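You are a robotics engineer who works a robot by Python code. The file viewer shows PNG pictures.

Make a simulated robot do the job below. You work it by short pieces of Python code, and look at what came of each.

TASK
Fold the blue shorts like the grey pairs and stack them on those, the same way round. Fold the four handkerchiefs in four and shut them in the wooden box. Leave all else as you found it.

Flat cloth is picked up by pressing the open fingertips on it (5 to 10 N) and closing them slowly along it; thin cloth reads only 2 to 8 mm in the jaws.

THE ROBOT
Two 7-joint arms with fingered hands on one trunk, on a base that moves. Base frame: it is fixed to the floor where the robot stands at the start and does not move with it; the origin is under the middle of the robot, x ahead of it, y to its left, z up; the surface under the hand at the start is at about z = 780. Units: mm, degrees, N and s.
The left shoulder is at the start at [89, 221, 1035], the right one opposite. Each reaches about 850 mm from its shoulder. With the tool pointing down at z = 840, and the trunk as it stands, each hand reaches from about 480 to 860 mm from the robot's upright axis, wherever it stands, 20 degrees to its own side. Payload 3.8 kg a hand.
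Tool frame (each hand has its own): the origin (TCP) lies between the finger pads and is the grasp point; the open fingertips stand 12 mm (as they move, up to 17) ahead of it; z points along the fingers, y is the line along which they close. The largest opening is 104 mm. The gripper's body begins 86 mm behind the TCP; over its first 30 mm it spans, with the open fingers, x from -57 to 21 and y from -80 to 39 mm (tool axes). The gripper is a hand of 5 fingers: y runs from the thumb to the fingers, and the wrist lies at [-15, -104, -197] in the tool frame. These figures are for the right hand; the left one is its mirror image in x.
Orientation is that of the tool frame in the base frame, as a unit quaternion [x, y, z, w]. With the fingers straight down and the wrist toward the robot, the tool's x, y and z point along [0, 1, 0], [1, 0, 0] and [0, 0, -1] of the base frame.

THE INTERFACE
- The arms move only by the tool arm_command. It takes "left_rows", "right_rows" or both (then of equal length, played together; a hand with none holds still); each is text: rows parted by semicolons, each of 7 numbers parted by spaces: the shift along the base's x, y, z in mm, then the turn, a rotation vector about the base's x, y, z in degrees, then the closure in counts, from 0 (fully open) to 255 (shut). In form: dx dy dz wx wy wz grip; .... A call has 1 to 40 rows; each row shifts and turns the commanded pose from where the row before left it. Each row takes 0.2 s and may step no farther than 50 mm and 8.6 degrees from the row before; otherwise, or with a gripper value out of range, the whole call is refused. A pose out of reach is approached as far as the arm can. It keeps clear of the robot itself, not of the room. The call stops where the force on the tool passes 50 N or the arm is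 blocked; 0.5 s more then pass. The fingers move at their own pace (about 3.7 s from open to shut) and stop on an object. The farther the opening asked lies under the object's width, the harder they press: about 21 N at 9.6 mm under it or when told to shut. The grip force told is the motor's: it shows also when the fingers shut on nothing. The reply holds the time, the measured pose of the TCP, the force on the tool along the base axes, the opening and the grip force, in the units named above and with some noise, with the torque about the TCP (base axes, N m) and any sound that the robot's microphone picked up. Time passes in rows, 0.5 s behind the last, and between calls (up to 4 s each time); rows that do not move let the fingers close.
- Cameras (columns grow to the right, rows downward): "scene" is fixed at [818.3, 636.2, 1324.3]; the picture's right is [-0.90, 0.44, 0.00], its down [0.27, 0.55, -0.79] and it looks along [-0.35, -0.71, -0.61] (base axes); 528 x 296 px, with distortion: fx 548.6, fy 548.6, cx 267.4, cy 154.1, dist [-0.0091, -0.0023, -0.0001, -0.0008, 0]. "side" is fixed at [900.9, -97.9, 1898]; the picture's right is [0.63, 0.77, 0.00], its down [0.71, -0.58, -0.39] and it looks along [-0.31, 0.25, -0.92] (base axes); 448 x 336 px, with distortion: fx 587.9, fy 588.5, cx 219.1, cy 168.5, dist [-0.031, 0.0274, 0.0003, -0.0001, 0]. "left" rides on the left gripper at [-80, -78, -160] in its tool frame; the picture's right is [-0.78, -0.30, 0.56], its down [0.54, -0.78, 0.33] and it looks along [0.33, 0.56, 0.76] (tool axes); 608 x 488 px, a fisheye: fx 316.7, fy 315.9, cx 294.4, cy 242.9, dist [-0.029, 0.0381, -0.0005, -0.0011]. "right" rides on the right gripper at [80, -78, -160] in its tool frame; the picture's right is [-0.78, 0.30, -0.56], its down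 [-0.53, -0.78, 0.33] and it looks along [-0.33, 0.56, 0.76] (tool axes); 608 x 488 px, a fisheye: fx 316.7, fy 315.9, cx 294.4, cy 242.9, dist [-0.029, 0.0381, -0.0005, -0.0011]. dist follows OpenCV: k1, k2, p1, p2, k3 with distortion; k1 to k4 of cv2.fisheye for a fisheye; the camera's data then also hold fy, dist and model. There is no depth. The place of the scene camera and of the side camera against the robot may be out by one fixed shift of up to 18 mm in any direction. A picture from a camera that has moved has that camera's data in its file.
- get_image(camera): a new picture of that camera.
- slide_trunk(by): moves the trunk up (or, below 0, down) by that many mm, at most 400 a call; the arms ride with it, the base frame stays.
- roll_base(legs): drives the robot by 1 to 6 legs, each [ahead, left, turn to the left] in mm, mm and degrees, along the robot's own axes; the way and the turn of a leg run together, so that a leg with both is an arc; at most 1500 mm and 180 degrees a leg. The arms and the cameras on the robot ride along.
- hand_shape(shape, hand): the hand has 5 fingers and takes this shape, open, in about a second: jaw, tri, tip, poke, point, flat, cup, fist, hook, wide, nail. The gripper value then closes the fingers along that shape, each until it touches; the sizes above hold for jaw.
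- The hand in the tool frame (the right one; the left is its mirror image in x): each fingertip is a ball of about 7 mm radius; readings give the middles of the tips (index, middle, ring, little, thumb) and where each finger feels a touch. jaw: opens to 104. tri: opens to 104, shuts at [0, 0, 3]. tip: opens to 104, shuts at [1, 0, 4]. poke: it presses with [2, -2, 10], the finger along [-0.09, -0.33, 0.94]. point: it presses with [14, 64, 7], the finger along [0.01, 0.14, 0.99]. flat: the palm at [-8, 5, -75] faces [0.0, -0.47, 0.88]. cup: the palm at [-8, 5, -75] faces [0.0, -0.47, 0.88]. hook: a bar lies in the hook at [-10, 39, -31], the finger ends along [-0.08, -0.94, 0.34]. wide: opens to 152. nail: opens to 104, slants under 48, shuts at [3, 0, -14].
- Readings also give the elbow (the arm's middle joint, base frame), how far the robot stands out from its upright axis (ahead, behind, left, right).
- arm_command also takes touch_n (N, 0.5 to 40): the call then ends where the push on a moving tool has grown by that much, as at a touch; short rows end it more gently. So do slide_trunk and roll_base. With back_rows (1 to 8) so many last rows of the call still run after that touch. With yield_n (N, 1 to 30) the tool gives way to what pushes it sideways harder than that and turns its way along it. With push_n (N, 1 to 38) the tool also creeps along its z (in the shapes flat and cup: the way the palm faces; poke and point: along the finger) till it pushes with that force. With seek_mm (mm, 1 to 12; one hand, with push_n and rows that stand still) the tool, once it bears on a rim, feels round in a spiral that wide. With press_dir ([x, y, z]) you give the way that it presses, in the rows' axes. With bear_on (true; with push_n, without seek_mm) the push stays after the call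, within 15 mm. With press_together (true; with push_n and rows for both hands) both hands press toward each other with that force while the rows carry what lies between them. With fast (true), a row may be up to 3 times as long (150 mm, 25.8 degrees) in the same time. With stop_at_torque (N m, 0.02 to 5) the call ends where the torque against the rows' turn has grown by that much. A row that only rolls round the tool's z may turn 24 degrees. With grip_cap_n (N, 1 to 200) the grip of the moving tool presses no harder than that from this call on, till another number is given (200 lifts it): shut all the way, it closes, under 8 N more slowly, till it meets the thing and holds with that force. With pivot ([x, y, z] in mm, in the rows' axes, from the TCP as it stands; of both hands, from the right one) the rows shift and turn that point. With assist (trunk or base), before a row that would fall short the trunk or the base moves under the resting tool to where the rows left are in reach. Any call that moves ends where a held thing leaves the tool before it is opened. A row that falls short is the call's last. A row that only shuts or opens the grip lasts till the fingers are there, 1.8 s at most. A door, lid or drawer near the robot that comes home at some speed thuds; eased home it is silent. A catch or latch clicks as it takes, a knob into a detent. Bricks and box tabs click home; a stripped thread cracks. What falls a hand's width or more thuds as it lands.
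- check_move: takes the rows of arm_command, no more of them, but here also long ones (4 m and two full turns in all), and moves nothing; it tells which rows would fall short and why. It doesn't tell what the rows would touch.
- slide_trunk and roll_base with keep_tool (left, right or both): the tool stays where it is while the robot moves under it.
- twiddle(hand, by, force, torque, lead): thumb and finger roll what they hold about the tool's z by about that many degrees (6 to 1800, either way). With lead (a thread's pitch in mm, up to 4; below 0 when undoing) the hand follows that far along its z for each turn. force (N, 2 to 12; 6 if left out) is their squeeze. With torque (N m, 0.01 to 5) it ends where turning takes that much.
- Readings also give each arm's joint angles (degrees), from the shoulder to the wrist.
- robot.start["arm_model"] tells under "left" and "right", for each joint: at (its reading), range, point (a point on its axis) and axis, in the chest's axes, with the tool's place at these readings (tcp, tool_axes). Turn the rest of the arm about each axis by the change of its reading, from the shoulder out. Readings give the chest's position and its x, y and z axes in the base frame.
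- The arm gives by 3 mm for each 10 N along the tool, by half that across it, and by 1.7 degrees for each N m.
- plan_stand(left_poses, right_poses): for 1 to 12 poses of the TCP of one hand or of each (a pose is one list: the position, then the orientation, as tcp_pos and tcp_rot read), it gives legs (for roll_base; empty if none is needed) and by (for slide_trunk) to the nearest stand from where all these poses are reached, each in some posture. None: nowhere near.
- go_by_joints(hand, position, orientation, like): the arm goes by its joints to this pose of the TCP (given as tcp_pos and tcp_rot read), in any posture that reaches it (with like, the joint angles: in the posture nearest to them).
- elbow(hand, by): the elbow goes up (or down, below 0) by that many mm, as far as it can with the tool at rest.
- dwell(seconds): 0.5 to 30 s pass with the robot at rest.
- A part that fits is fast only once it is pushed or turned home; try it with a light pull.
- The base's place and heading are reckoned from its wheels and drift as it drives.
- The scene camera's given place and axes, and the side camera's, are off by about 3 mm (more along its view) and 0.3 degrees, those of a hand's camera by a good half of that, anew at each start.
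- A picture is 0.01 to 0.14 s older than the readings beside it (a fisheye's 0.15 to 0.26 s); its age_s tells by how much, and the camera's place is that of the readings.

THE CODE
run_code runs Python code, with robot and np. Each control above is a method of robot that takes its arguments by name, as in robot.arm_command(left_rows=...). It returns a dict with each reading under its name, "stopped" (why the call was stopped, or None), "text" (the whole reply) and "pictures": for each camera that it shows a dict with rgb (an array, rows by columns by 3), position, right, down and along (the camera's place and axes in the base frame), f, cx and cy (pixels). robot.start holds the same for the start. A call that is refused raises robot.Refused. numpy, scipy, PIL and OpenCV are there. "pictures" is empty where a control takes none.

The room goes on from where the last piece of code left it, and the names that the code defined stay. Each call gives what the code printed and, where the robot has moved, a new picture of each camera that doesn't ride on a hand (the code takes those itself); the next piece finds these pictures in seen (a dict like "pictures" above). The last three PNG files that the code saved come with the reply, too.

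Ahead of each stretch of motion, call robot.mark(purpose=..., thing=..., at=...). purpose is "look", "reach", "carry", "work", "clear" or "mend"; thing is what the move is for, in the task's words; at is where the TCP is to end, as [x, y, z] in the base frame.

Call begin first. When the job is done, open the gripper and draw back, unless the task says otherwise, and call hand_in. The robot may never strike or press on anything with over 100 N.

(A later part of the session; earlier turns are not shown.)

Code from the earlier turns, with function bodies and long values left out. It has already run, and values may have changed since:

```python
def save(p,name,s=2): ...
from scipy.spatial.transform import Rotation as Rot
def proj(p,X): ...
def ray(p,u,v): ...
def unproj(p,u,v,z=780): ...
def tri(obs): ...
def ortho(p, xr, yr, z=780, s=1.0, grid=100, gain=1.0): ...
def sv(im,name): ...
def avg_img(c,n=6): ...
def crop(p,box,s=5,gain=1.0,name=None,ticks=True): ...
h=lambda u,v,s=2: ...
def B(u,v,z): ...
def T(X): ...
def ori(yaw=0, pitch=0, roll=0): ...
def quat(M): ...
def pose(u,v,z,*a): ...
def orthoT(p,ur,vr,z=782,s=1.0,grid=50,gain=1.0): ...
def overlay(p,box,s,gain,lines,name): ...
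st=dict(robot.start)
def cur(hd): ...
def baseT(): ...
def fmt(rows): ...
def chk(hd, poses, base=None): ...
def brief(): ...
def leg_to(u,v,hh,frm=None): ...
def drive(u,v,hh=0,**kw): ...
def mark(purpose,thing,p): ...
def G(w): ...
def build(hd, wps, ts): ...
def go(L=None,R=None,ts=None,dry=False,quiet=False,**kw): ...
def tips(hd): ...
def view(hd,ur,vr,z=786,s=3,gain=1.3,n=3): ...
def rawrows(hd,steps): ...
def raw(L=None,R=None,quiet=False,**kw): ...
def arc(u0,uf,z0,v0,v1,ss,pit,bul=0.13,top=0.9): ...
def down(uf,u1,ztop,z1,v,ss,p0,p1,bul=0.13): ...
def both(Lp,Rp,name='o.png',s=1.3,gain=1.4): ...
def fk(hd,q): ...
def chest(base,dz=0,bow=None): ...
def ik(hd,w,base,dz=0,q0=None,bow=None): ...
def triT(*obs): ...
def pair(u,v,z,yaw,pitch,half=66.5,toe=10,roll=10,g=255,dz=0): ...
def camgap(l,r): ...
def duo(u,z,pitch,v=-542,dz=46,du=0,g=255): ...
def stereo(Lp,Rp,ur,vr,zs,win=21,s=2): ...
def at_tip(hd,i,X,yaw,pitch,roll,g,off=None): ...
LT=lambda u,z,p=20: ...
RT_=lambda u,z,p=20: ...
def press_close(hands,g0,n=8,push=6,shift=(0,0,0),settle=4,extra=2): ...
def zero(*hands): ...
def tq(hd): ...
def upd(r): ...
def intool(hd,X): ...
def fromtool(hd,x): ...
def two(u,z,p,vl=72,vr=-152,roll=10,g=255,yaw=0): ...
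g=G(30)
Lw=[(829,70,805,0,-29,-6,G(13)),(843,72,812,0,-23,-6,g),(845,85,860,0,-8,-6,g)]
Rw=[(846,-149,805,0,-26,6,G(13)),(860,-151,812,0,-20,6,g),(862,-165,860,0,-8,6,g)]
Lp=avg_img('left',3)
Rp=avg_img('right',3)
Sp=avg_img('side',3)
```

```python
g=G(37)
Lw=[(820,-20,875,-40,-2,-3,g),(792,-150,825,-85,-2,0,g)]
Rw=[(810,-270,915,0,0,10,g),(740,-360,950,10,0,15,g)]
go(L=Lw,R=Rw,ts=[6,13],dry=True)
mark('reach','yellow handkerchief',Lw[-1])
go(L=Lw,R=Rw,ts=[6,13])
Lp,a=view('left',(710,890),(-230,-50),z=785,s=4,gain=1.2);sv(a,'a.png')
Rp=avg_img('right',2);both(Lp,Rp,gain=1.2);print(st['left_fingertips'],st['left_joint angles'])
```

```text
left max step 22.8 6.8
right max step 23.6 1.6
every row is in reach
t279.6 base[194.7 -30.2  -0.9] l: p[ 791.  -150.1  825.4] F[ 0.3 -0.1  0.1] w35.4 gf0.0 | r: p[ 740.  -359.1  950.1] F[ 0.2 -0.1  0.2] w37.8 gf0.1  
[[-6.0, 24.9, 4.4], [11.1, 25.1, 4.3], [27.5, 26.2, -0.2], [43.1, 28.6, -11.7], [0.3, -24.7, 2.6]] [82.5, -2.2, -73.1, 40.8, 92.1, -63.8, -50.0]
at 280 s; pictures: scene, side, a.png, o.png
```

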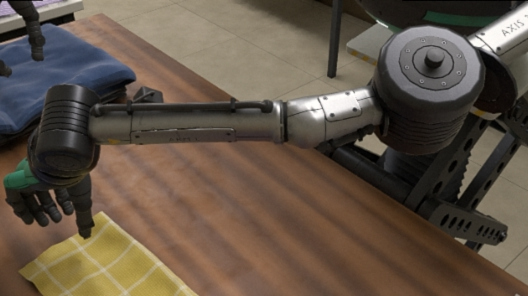

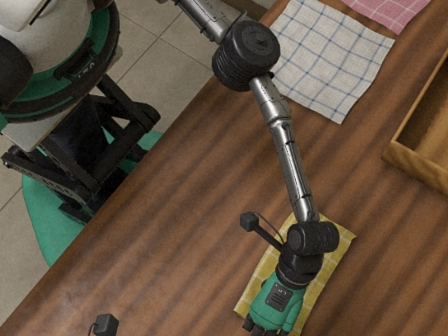

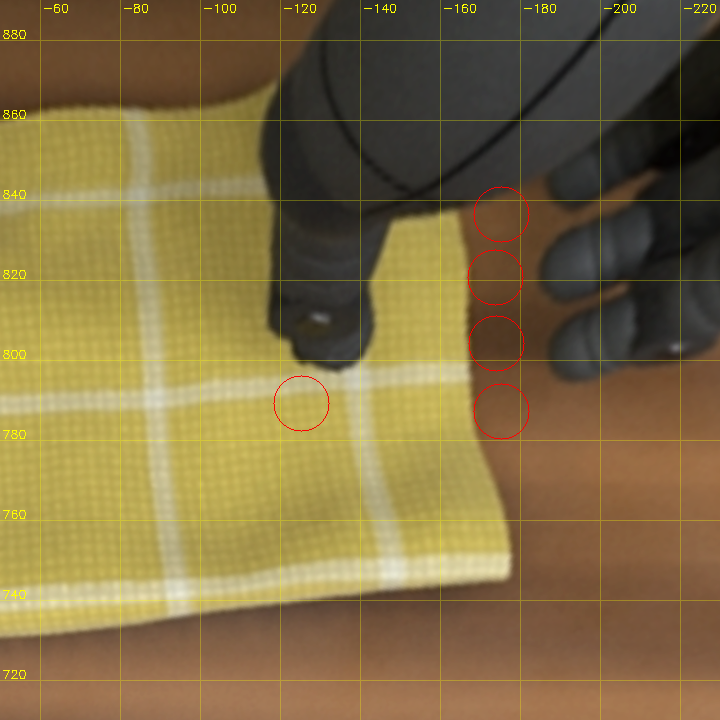

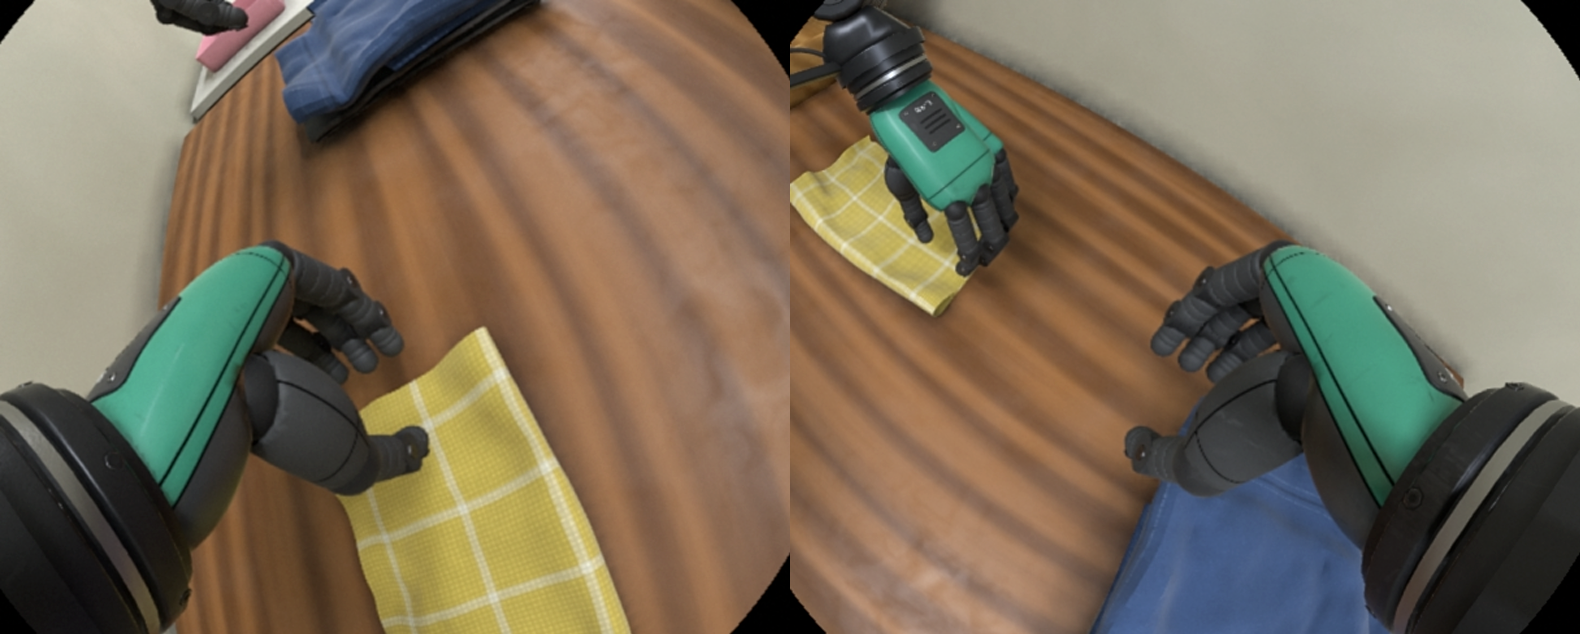

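```python
mark('reach','yellow handkerchief',(795,-150,793))
go(L=(795,-150,798,-85,-2.5,0,g),ts=3); zero('left')
r=raw(L=[(0,0,0,g)]*5,push_n=8,press_dir=[0,0,-1]); print(tq('left'),st['left_fingertips'])
```

```text
t280.8 base[194.6 -30.3  -0.9] l: p[ 795.4 -150.3  797.9] F[-0.2  0.1 -0.1] w35.4 gf0.0 | r: p[ 739.8 -359.5  950.1] F[0.  0.  0.3] w37.8 gf0.1  
t282.3 base[194.6 -30.3  -0.9] l: p[ 795.1 -150.6  792.6] F[0.1 0.5 7.7] w37.5 gf0.0 | r: p[ 739.  -359.1  950.4] F[0.  0.  0.3] w37.8 gf0.0  
Fz=-7.8 Fy=-0.7 bears at y=23 x=-16 touch=[[-10.2, 26.3, 12.4], [6.6, 23.9, 12.3], None, None, None] [[-6.0, 24.9, 4.4], [11.3, 26.2, 3.7], [27.5, 26.2, -0.2], [43.1, 28.6, -11.7], [0.3, -24.7, 2.6]]
at 282 s; pictures: scene, side
```

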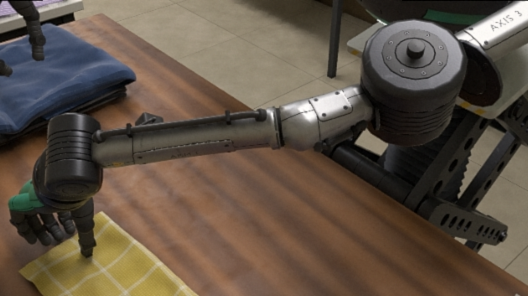

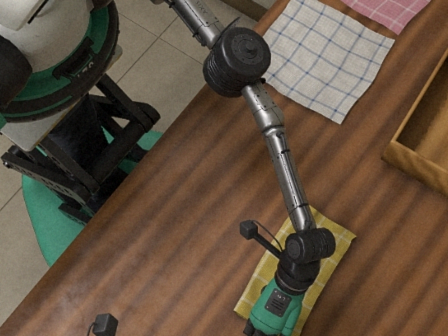

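```python
def tilt_rows(hd,deg,g,n=3):
    p,M=cur(hd); w=(Rot.from_matrix(M@Rot.from_euler('x',-deg,degrees=True).as_matrix()@M.T)).as_rotvec(degrees=True)
    return [[0,0,0,*w,g]]+[[0,0,0,0,0,0,g]]*(n-1)
print((ori(0,1,0)@ori(0,0,0).T@ori(0,0,0)).T@ori(0,0,0)@Rot.from_euler('x',-1,degrees=True).as_matrix()*100)
r=upd(robot.arm_command(left_rows=fmt(tilt_rows('left',1.3,g)),push_n=8,press_dir=[0,0,-1])); print(tq('left'))
```

```text
[[100.   0.  -0.]
 [ -0. 100.   0.]
 [  0.  -0. 100.]]
Fz=-7.6 Fy=-0.9 bears at y=7 x=-9 touch=[[-10.4, 25.7, 11.7], None, None, None, None]
at 283 s; pictures: scene, side
```

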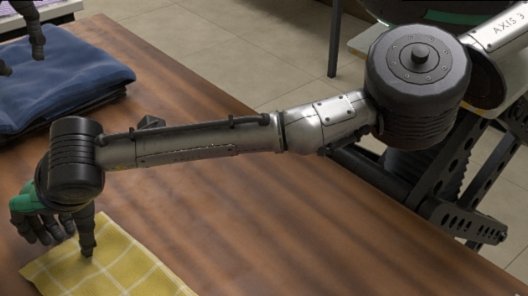

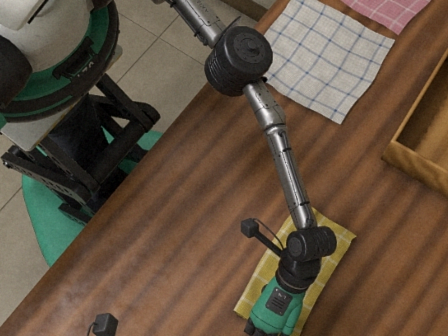

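```python
mark('work','yellow handkerchief',(793,-130,793))
gs=np.linspace(g,255,9)[1:]
r=raw(L=[(-0.2,2.4,0,x) for x in gs]+[(0,0,0,255)]*2,push_n=8,press_dir=[0,0,-1])
La=avg_img('left',2)
mark('work','yellow handkerchief',(792,-112,835))
raw(L=[(0,0,8,255),(0,4,12,255),(-1,7,14,255),(-1,7,12,255)])
Lp=avg_img('left',3);Rp=avg_img('right',4)
sv(np.hstack([crop(La,(200,190,440,420),3,1.3),crop(Lp,(200,190,440,420),3,1.3)]),'a.png');crop(Rp,(0,60,230,260),5,1.4,'b.png')
```

```text
t285.6 base[194.6 -30.3  -0.9] l: p[ 793.5 -132.9  792.8] F[ 0.4 -1.2 10.3] w6.5 gf21.1 | r: p[ 738.7 -359.3  950.6] F[0.  0.  0.2] w37.8 gf0.1  
t287.4 base[194.6 -30.3  -0.9] l: p[ 791.6 -112.   834. ] F[ 0.1 -0.   0.7] w3.0 gf20.7 | r: p[ 739.6 -359.7  950.5] F[-0.1  0.   0.4] w37.8 gf0.2
at 287 s; pictures: scene, side, a.png, b.png
```

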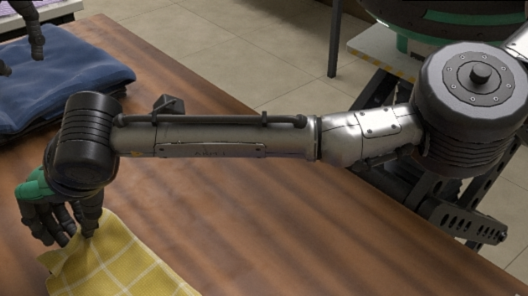

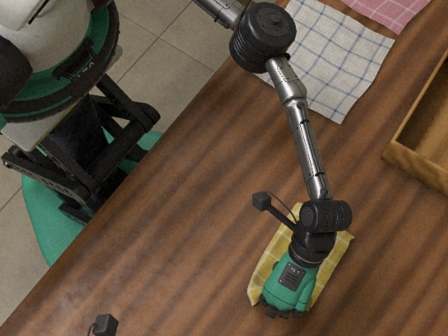

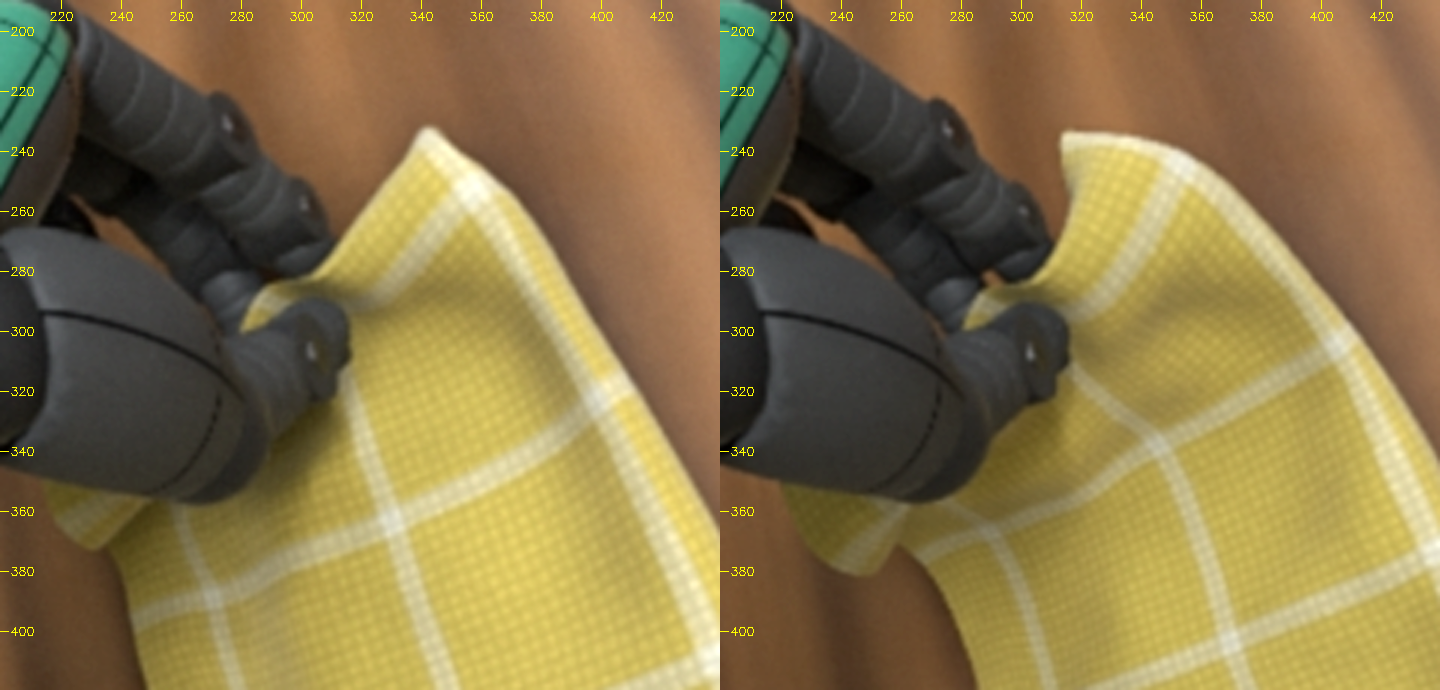

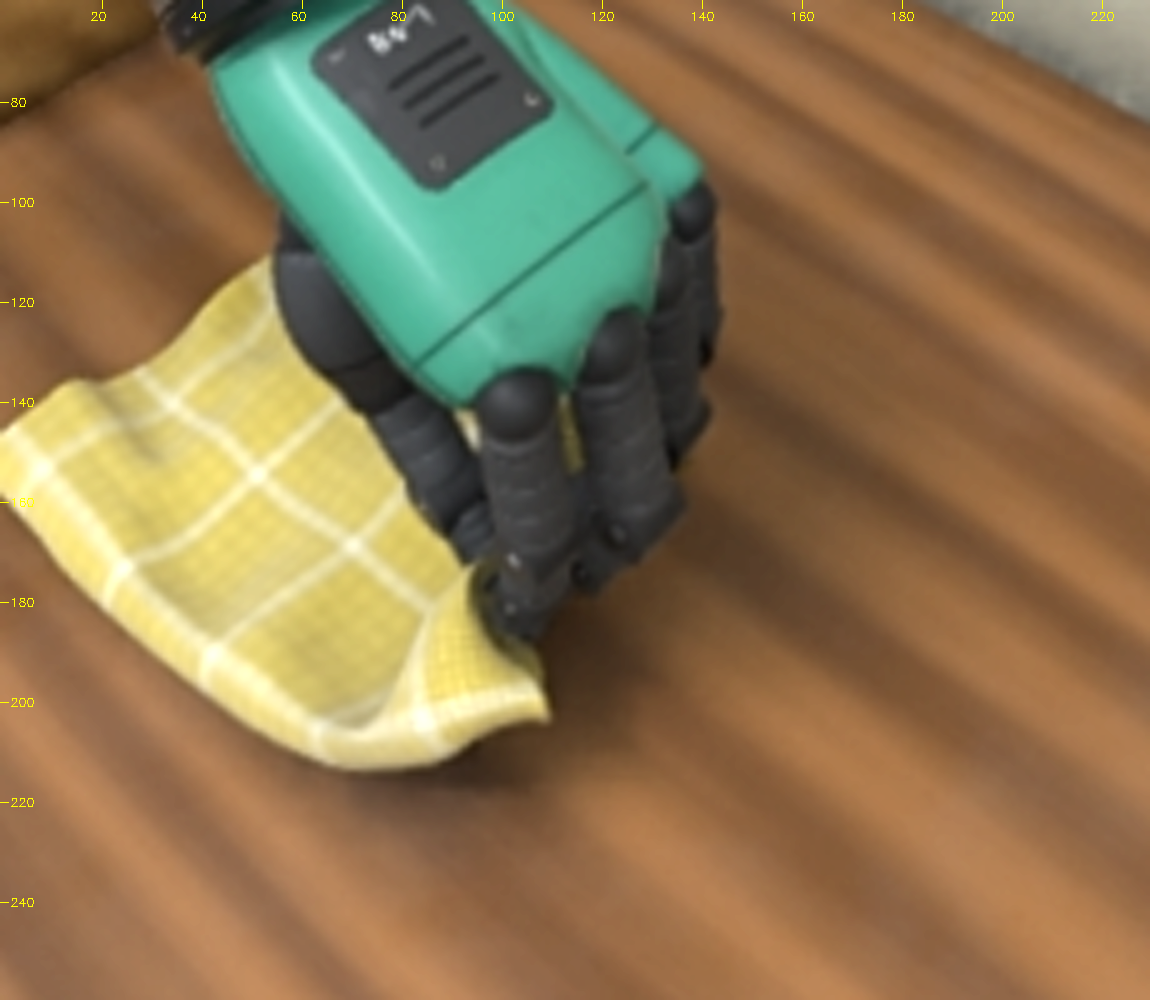

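```python
import inspect
print(brief())
pS=avg_img('side',4); pC=avg_img('scene',4); pL=avg_img('left',3); pR=avg_img('right',3)
from PIL import Image
Image.fromarray(np.asarray(pS['rgb']).astype(np.uint8)).resize((448*3,336*3),Image.LANCZOS).save('s.png')
Image.fromarray(np.asarray(pC['rgb']).astype(np.uint8)).resize((528*3,296*3),Image.LANCZOS).save('c.png')
Image.fromarray(np.hstack([np.asarray(pL['rgb']),np.asarray(pR['rgb'])]).astype(np.uint8)).resize((1216*3//2,488*3//2),Image.LANCZOS).save('h.png')
```

```text
t287.4 base[194.6 -30.3  -0.9] l: p[ 791.6 -112.   834. ] F[ 0.1 -0.   0.7] w3.0 gf20.7 | r: p[ 739.6 -359.7  950.5] F[-0.1  0.   0.4] w37.8 gf0.2  
None
at 287 s; pictures: s.png, c.png, h.png
```

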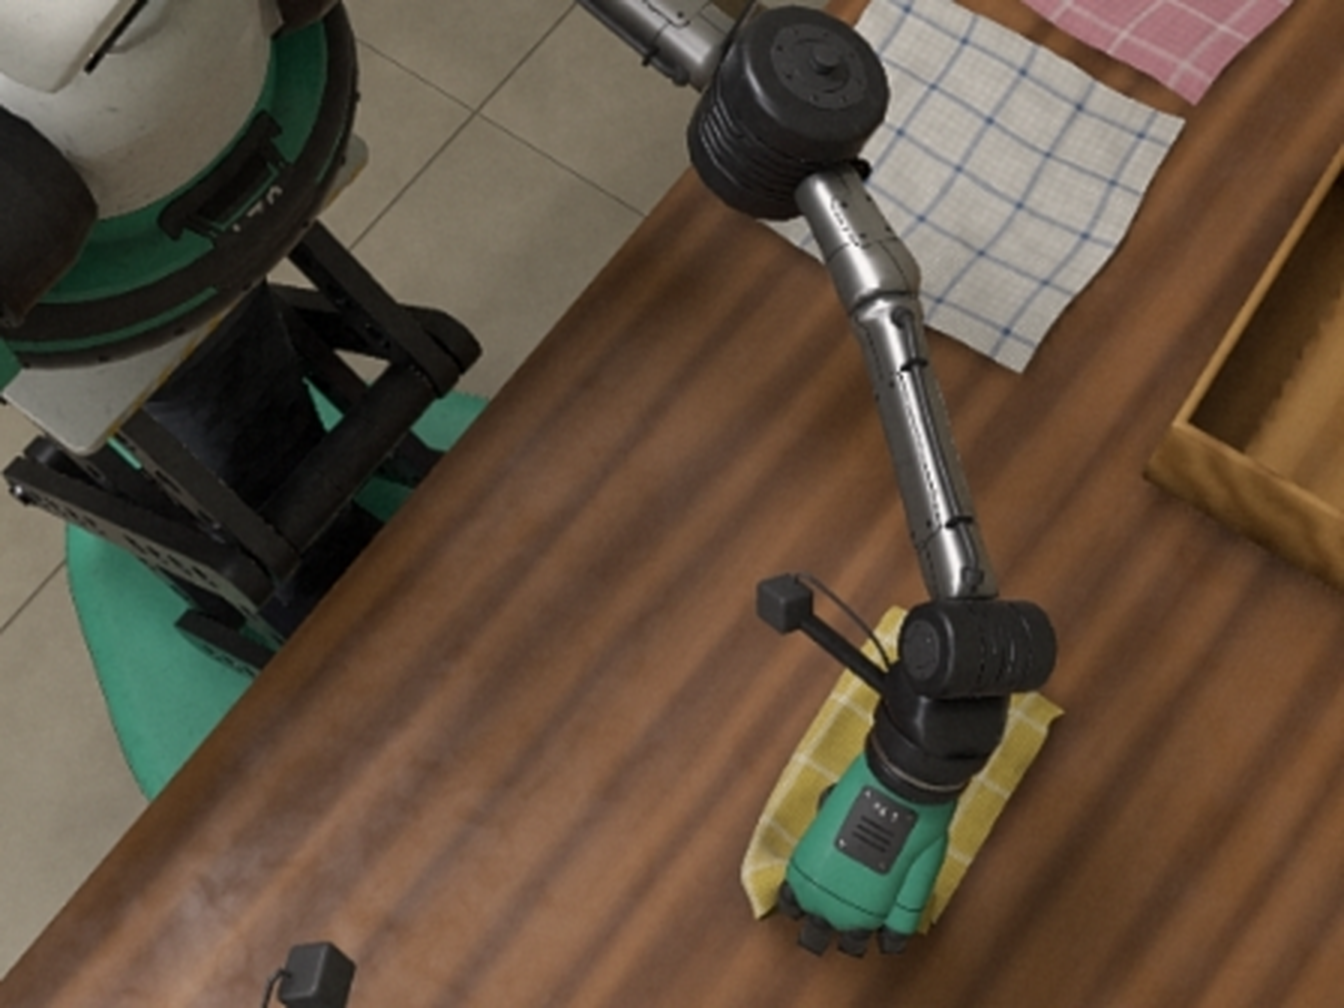

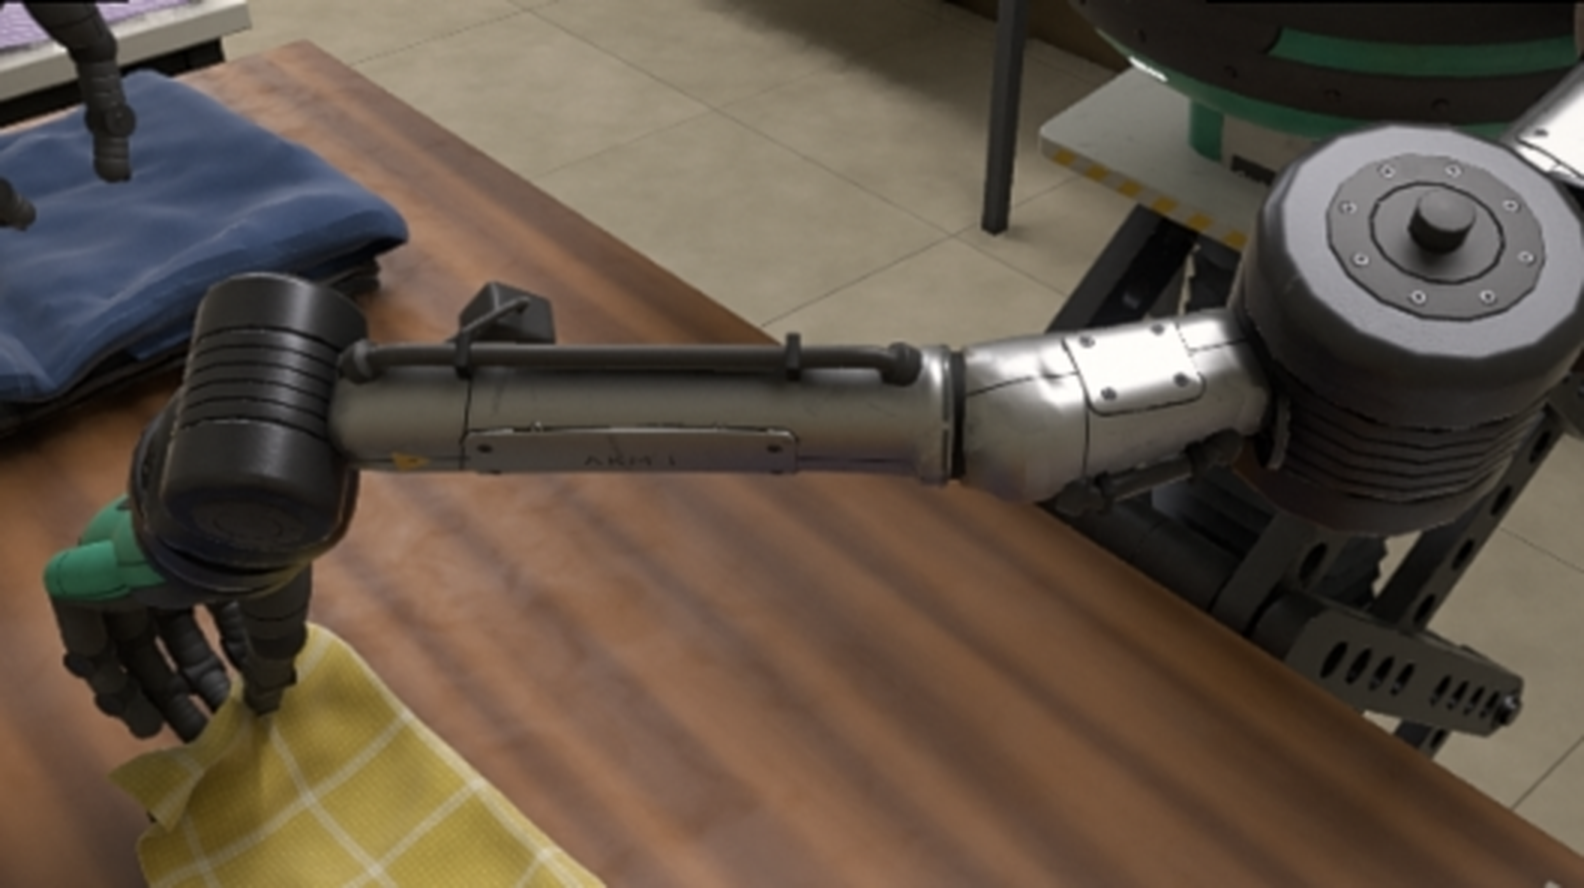

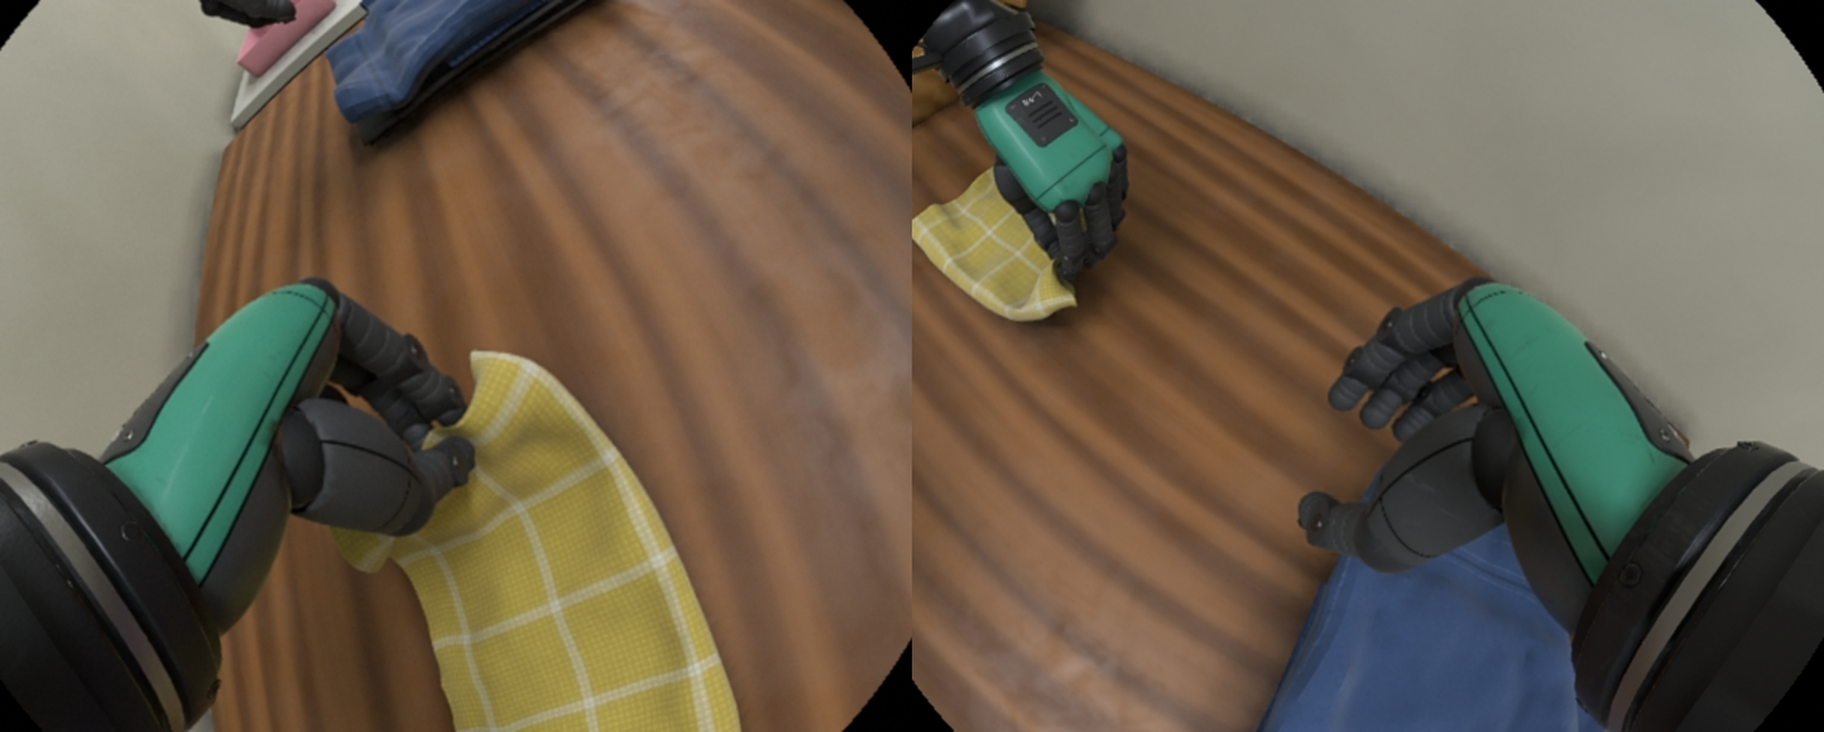

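```python
crop(pC,(20,195,150,296),s=9,gain=1.2,name='a.png')
crop(pL,(200,210,440,420),s=5,gain=1.2,name='b.png')
crop(pR,(0,100,160,230),s=7,gain=1.2,name='c.png')
```

```text
at 287 s; pictures: a.png, b.png, c.png
```

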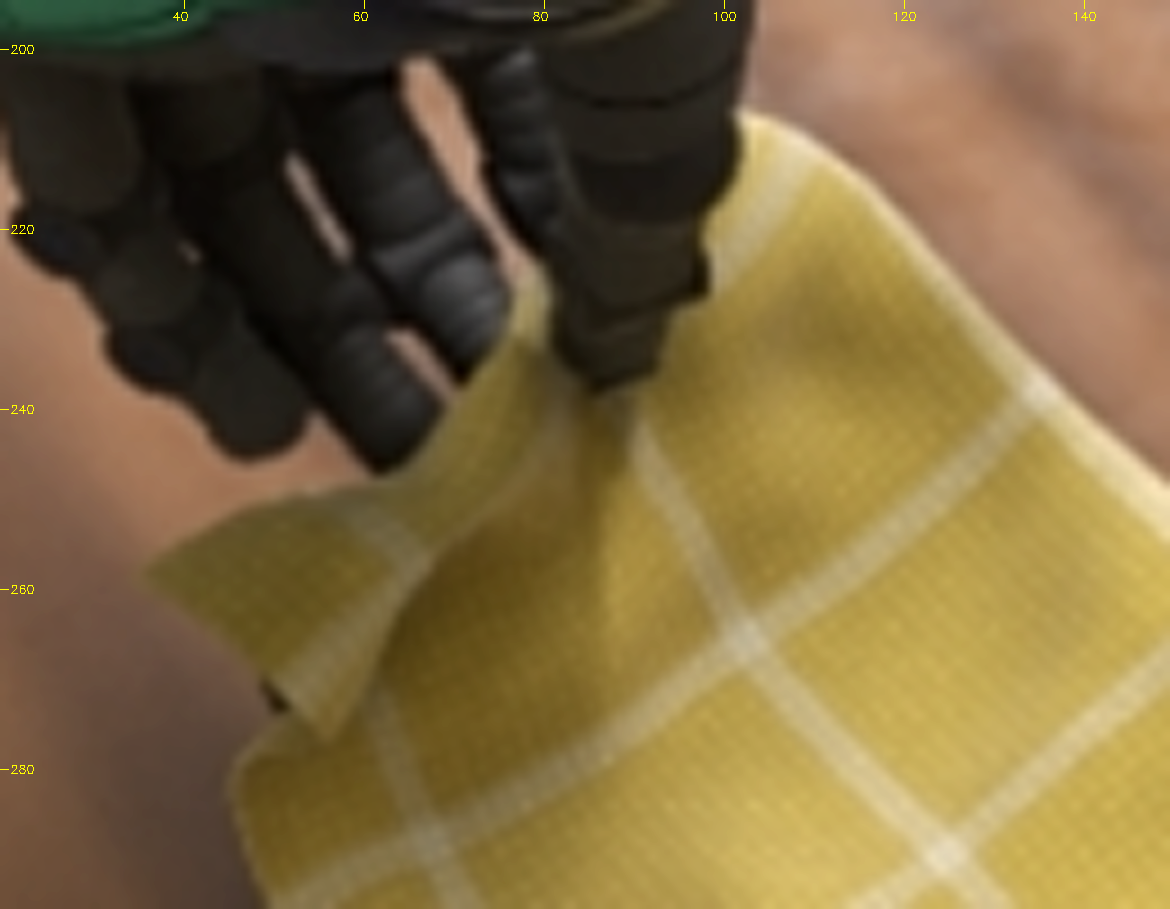

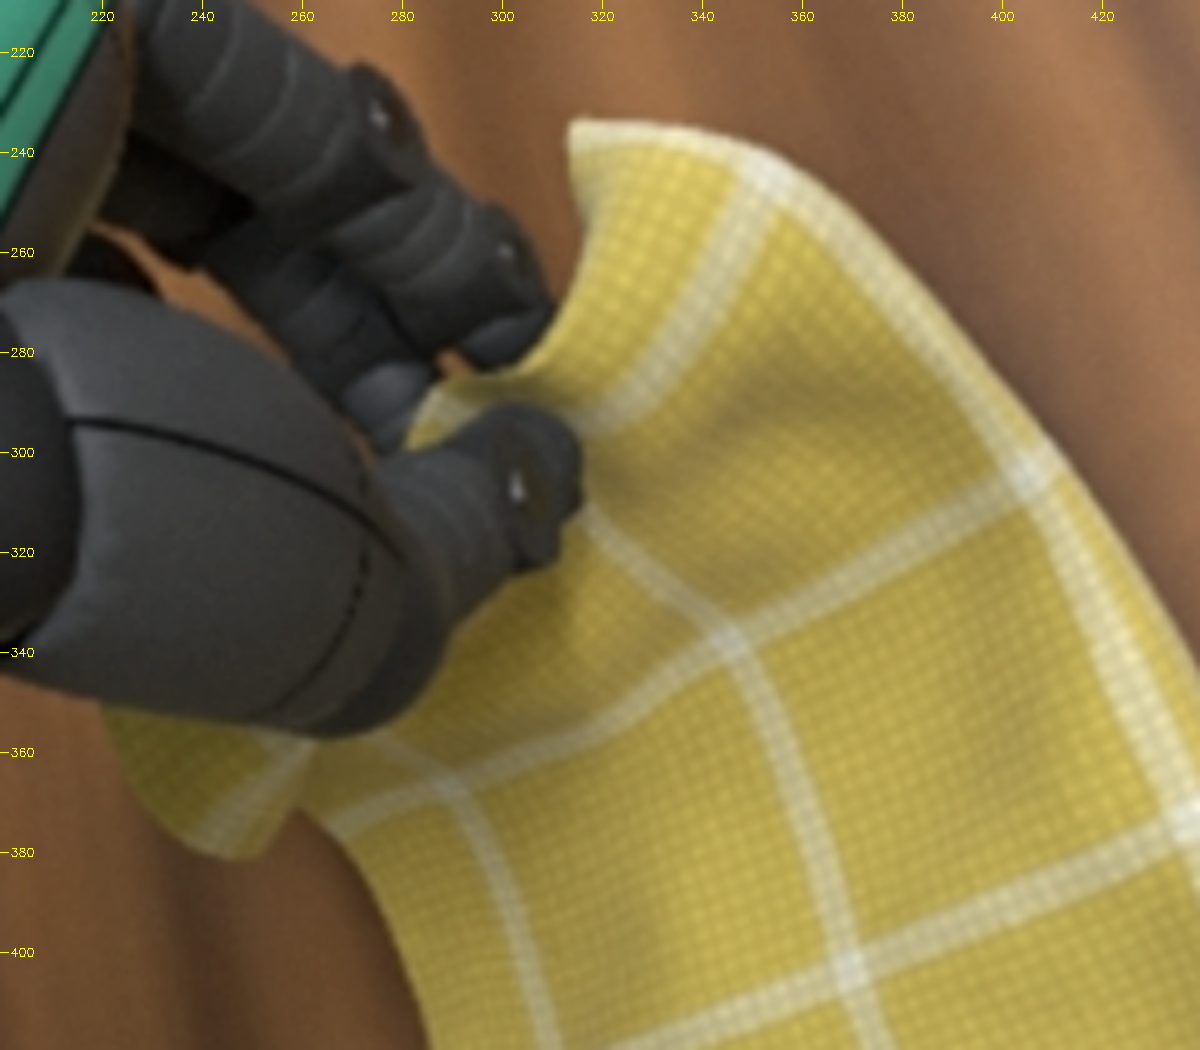

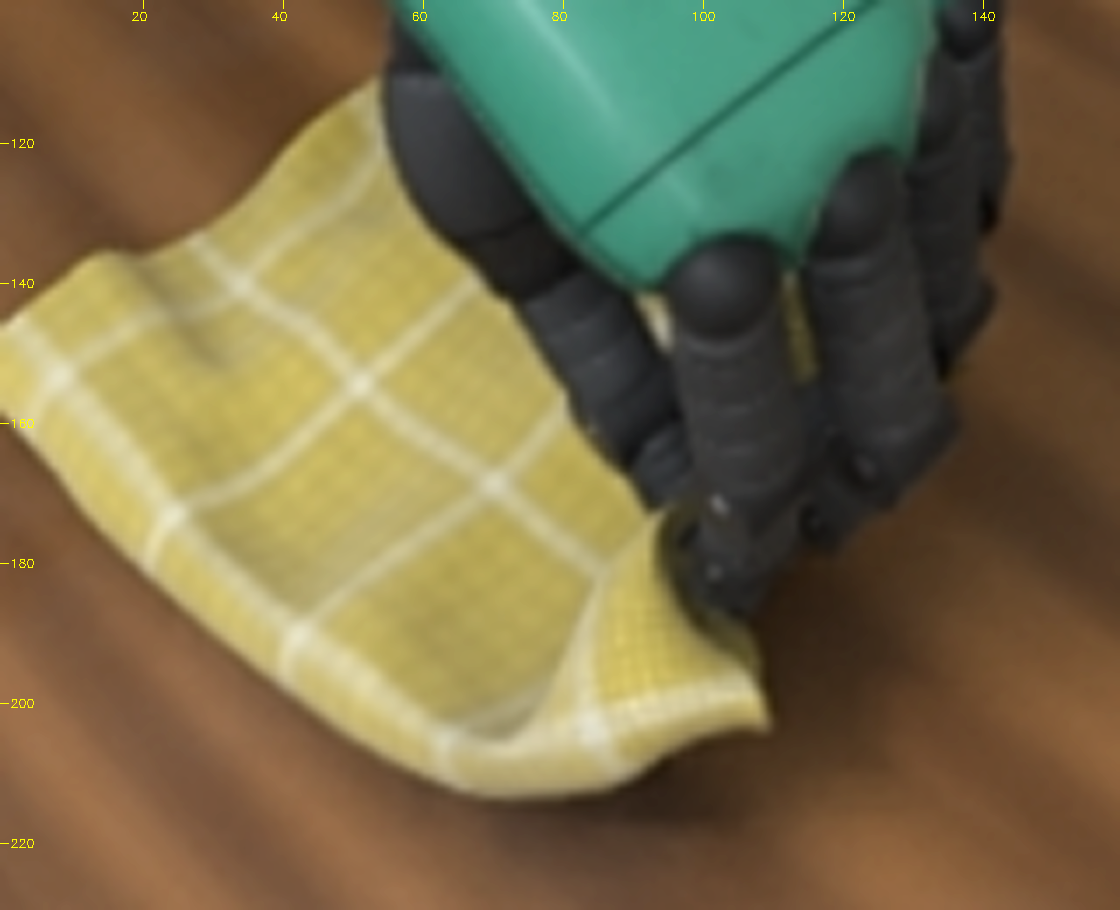

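```python
for nm,(a,b) in dict(nl=(893/3,606/3),fl=(1062/3,712/3)).items():
    print(nm, T(unproj(pS,a,b,786)).round(1))
mark('work','yellow handkerchief',(779,58,802))
r=go(L=[(789,-80,866,-85,2,0,255),(786,-41,878,-85,5,0,255),(784,-15,872,-85,8,0,255)])
pS=avg_img('side',3); pC=avg_img('scene',3); pL=avg_img('left',3); pR=avg_img('right',3)
crop(pS,(220,150,400,330),s=5,gain=1.2,name='a.png')
crop(pL,(150,180,560,488),s=3,gain=1.2,name='b.png')
crop(pR,(0,60,180,240),s=5,gain=1.2,name='c.png')
```

```text
nl [736.6  98.1 786. ]
fl [866.5 101.6 786. ]
Traceback (most recent call last):
  File "code89", line 4, in <module>
    r=go(L=[(789,-80,866,-85,2,0,255),(786,-41,878,-85,5,0,255),(784,-15,872,-85,8,0,255)])
  File "code9", line 26, in go
    rw[hd]=build(hd,w,ts); a[hd+'_rows']=fmt(rw[hd])
           ~~~~~^^^^^^^^^
  File "code9", line 7, in build
    tt=np.array([0]+list(ts),float)
                    ~~~~^^^^
TypeError: 'NoneType' object is not iterable
at 287 s; pictures: none, as the robot has not moved
```

```python
mark('work','yellow handkerchief',(779,58,802))
r=go(L=[(789,-80,864,-85,2,0,255),(786,-41,876,-85,5,0,255),(783,-5,868,-85,10,0,255)],ts=[3,6,9])
pS=avg_img('side',3); pC=avg_img('scene',3); pL=avg_img('left',3); pR=avg_img('right',3)
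crop(pS,(220,150,400,330),s=5,gain=1.2,name='a.png')
crop(pL,(150,180,560,488),s=3,gain=1.2,name='b.png')
crop(pR,(0,60,180,240),s=5,gain=1.2,name='c.png')
```

```text
t289.6 base[194.6 -30.3  -0.9] l: p[782.6  -5.1 867.1] F[-0.4  0.4  0.3] w3.0 gf21.0 | r: p[ 739.7 -359.6  950.3] F[0.  0.  0.3] w37.8 gf0.0
at 290 s; pictures: scene, side, a.png, b.png, c.png
```

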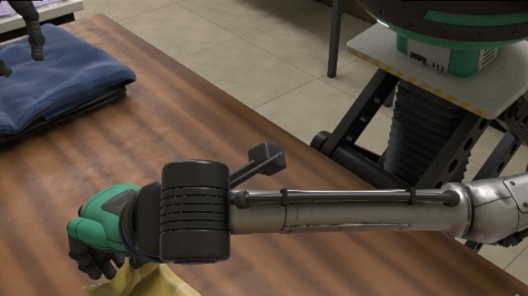

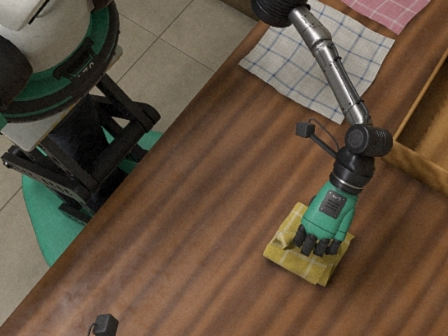

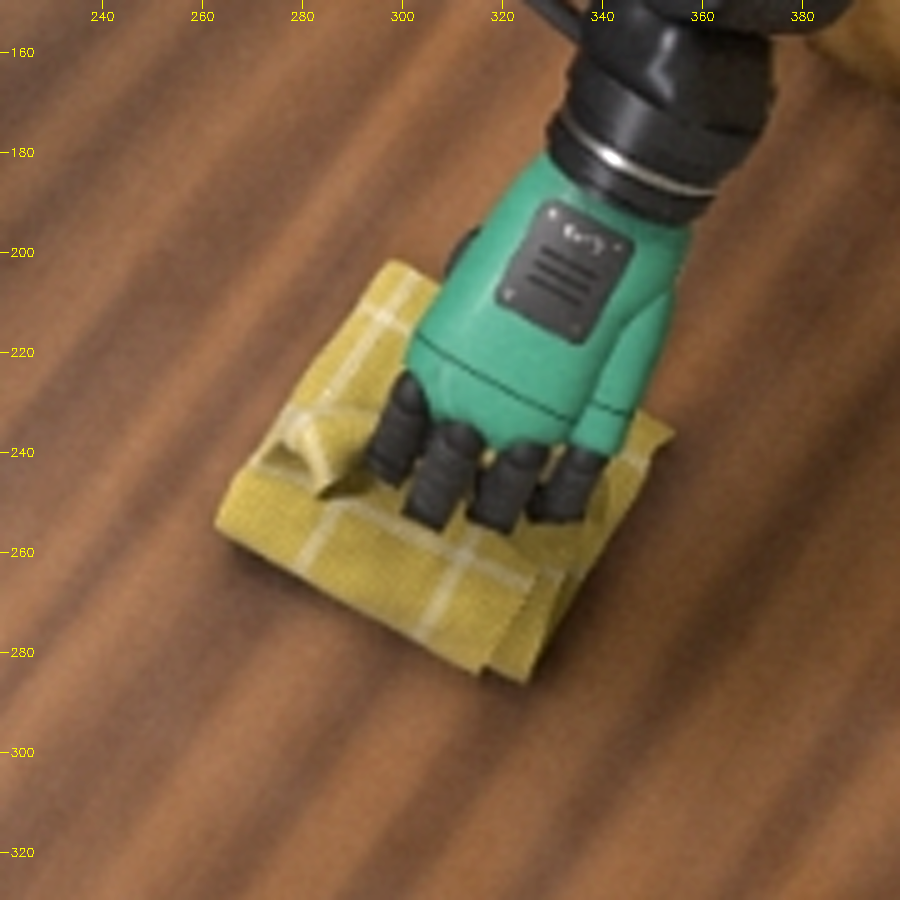

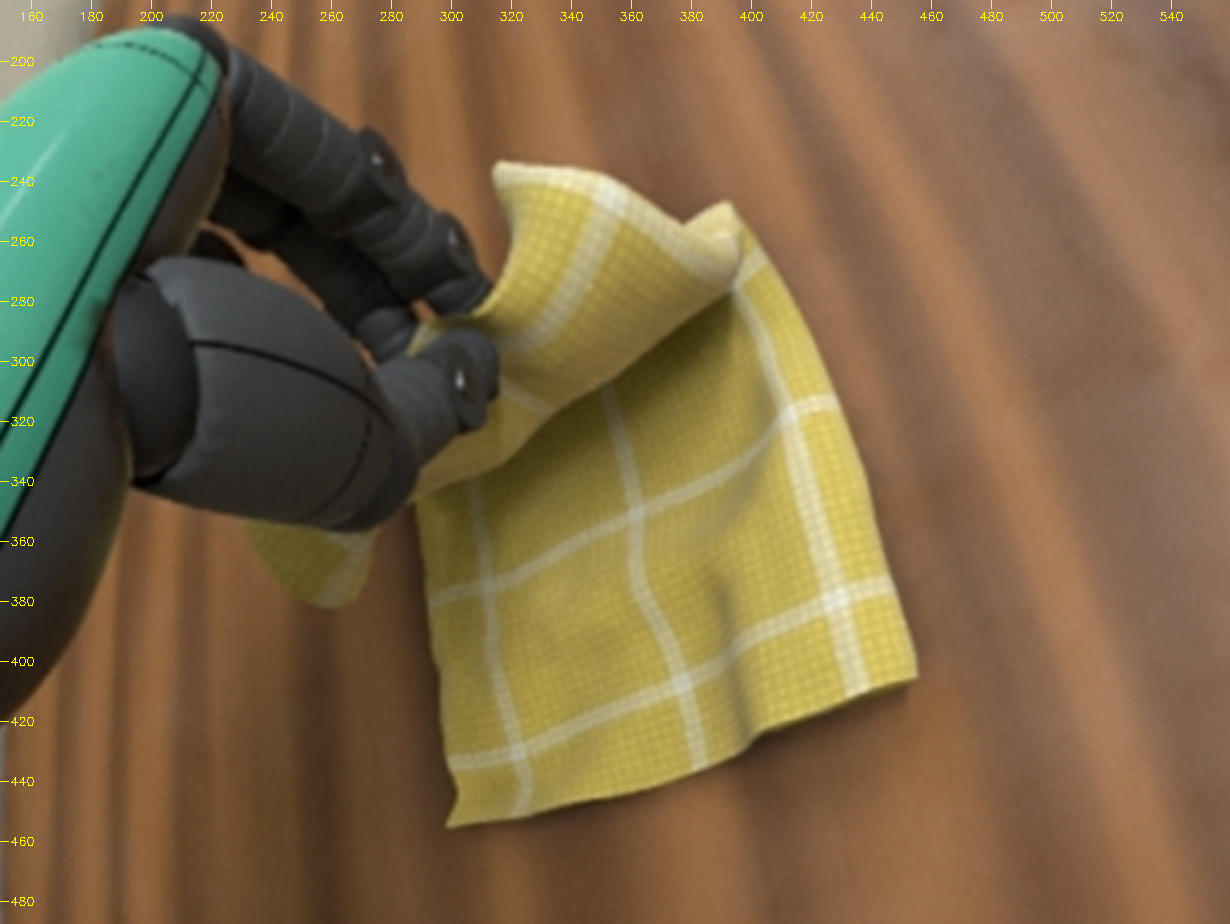

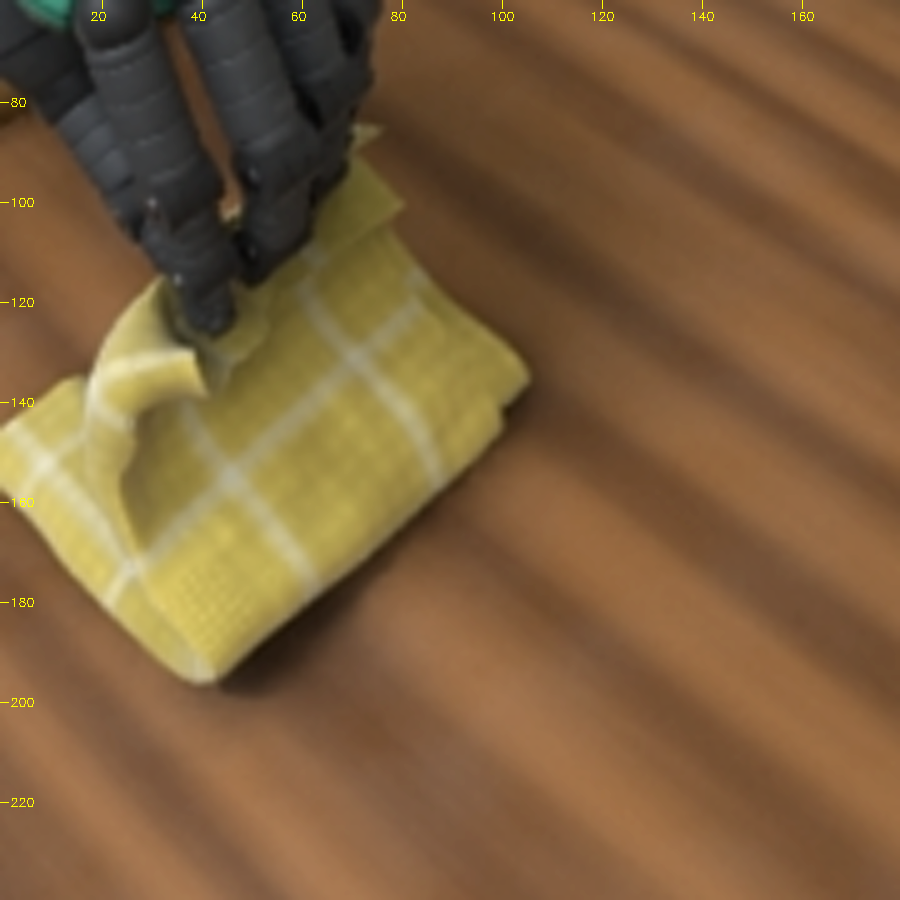

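```python
for nm,(a,b) in dict(nl=(455,405),fl=(299,455),mid=(383,436),fold=(392,248)).items():
    print(nm, T(unproj(pL,a,b,785)).round(1))
print('near held corner',triT((pL,315,235),(pR,39.5,133),(pS,284,248)))
print('fold near',triT((pL,392,248),(pR,41,195),(pS,263,254)))
print('white x near',triT((pL,353,246),(pR,21,137)))
print(tips('left').round(1))
```

```text
nl [726.2  74.7 785. ]
fl [857.5  81.5 785. ]
mid [782.1  80.1 785. ]
fold [731.8 -67.6 785. ]
near held corner (array([764.9, -32.8, 875.2]), array([ 9.4,  5.5, 12.6]))
fold near (array([733.3, -46.5, 803.7]), array([ 8.3,  7.9, 14. ]))
white x near (array([741.4, -22.2, 871. ]), array([2.8, 2.8]))
[[776.7 -17.7 863.6]
 [794.1 -11.7 864.5]
 [810.7  -5.7 866.5]
 [825.4  -4.3 879.2]
 [781.3  -3.8 867.4]]
at 290 s; pictures: none, as the robot has not moved
```

```python
mark('work','yellow handkerchief',(778,56,805))
r=go(L=[(780,32,842,-86,19,0,255),(778,56,805,-87,26,0,255)],ts=[3,7])
pS=avg_img('side',3); pL=avg_img('left',3); pR=avg_img('right',3)
crop(pS,(240,160,400,310),s=6,gain=1.2,name='a.png')
crop(pL,(150,150,560,488),s=3,gain=1.2,name='b.png')
crop(pR,(0,60,140,220),s=6,gain=1.2,name='c.png')
```

```text
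t291.5 base[194.6 -30.3  -0.9] l: p[778.1  55.7 805.1] F[-0.8 -0.4 -0.3] w3.0 gf21.2 | r: p[ 739.7 -359.6  950.3] F[ 0.1 -0.   0.3] w37.8 gf0.1
at 291 s; pictures: scene, side, a.png, b.png, c.png
```

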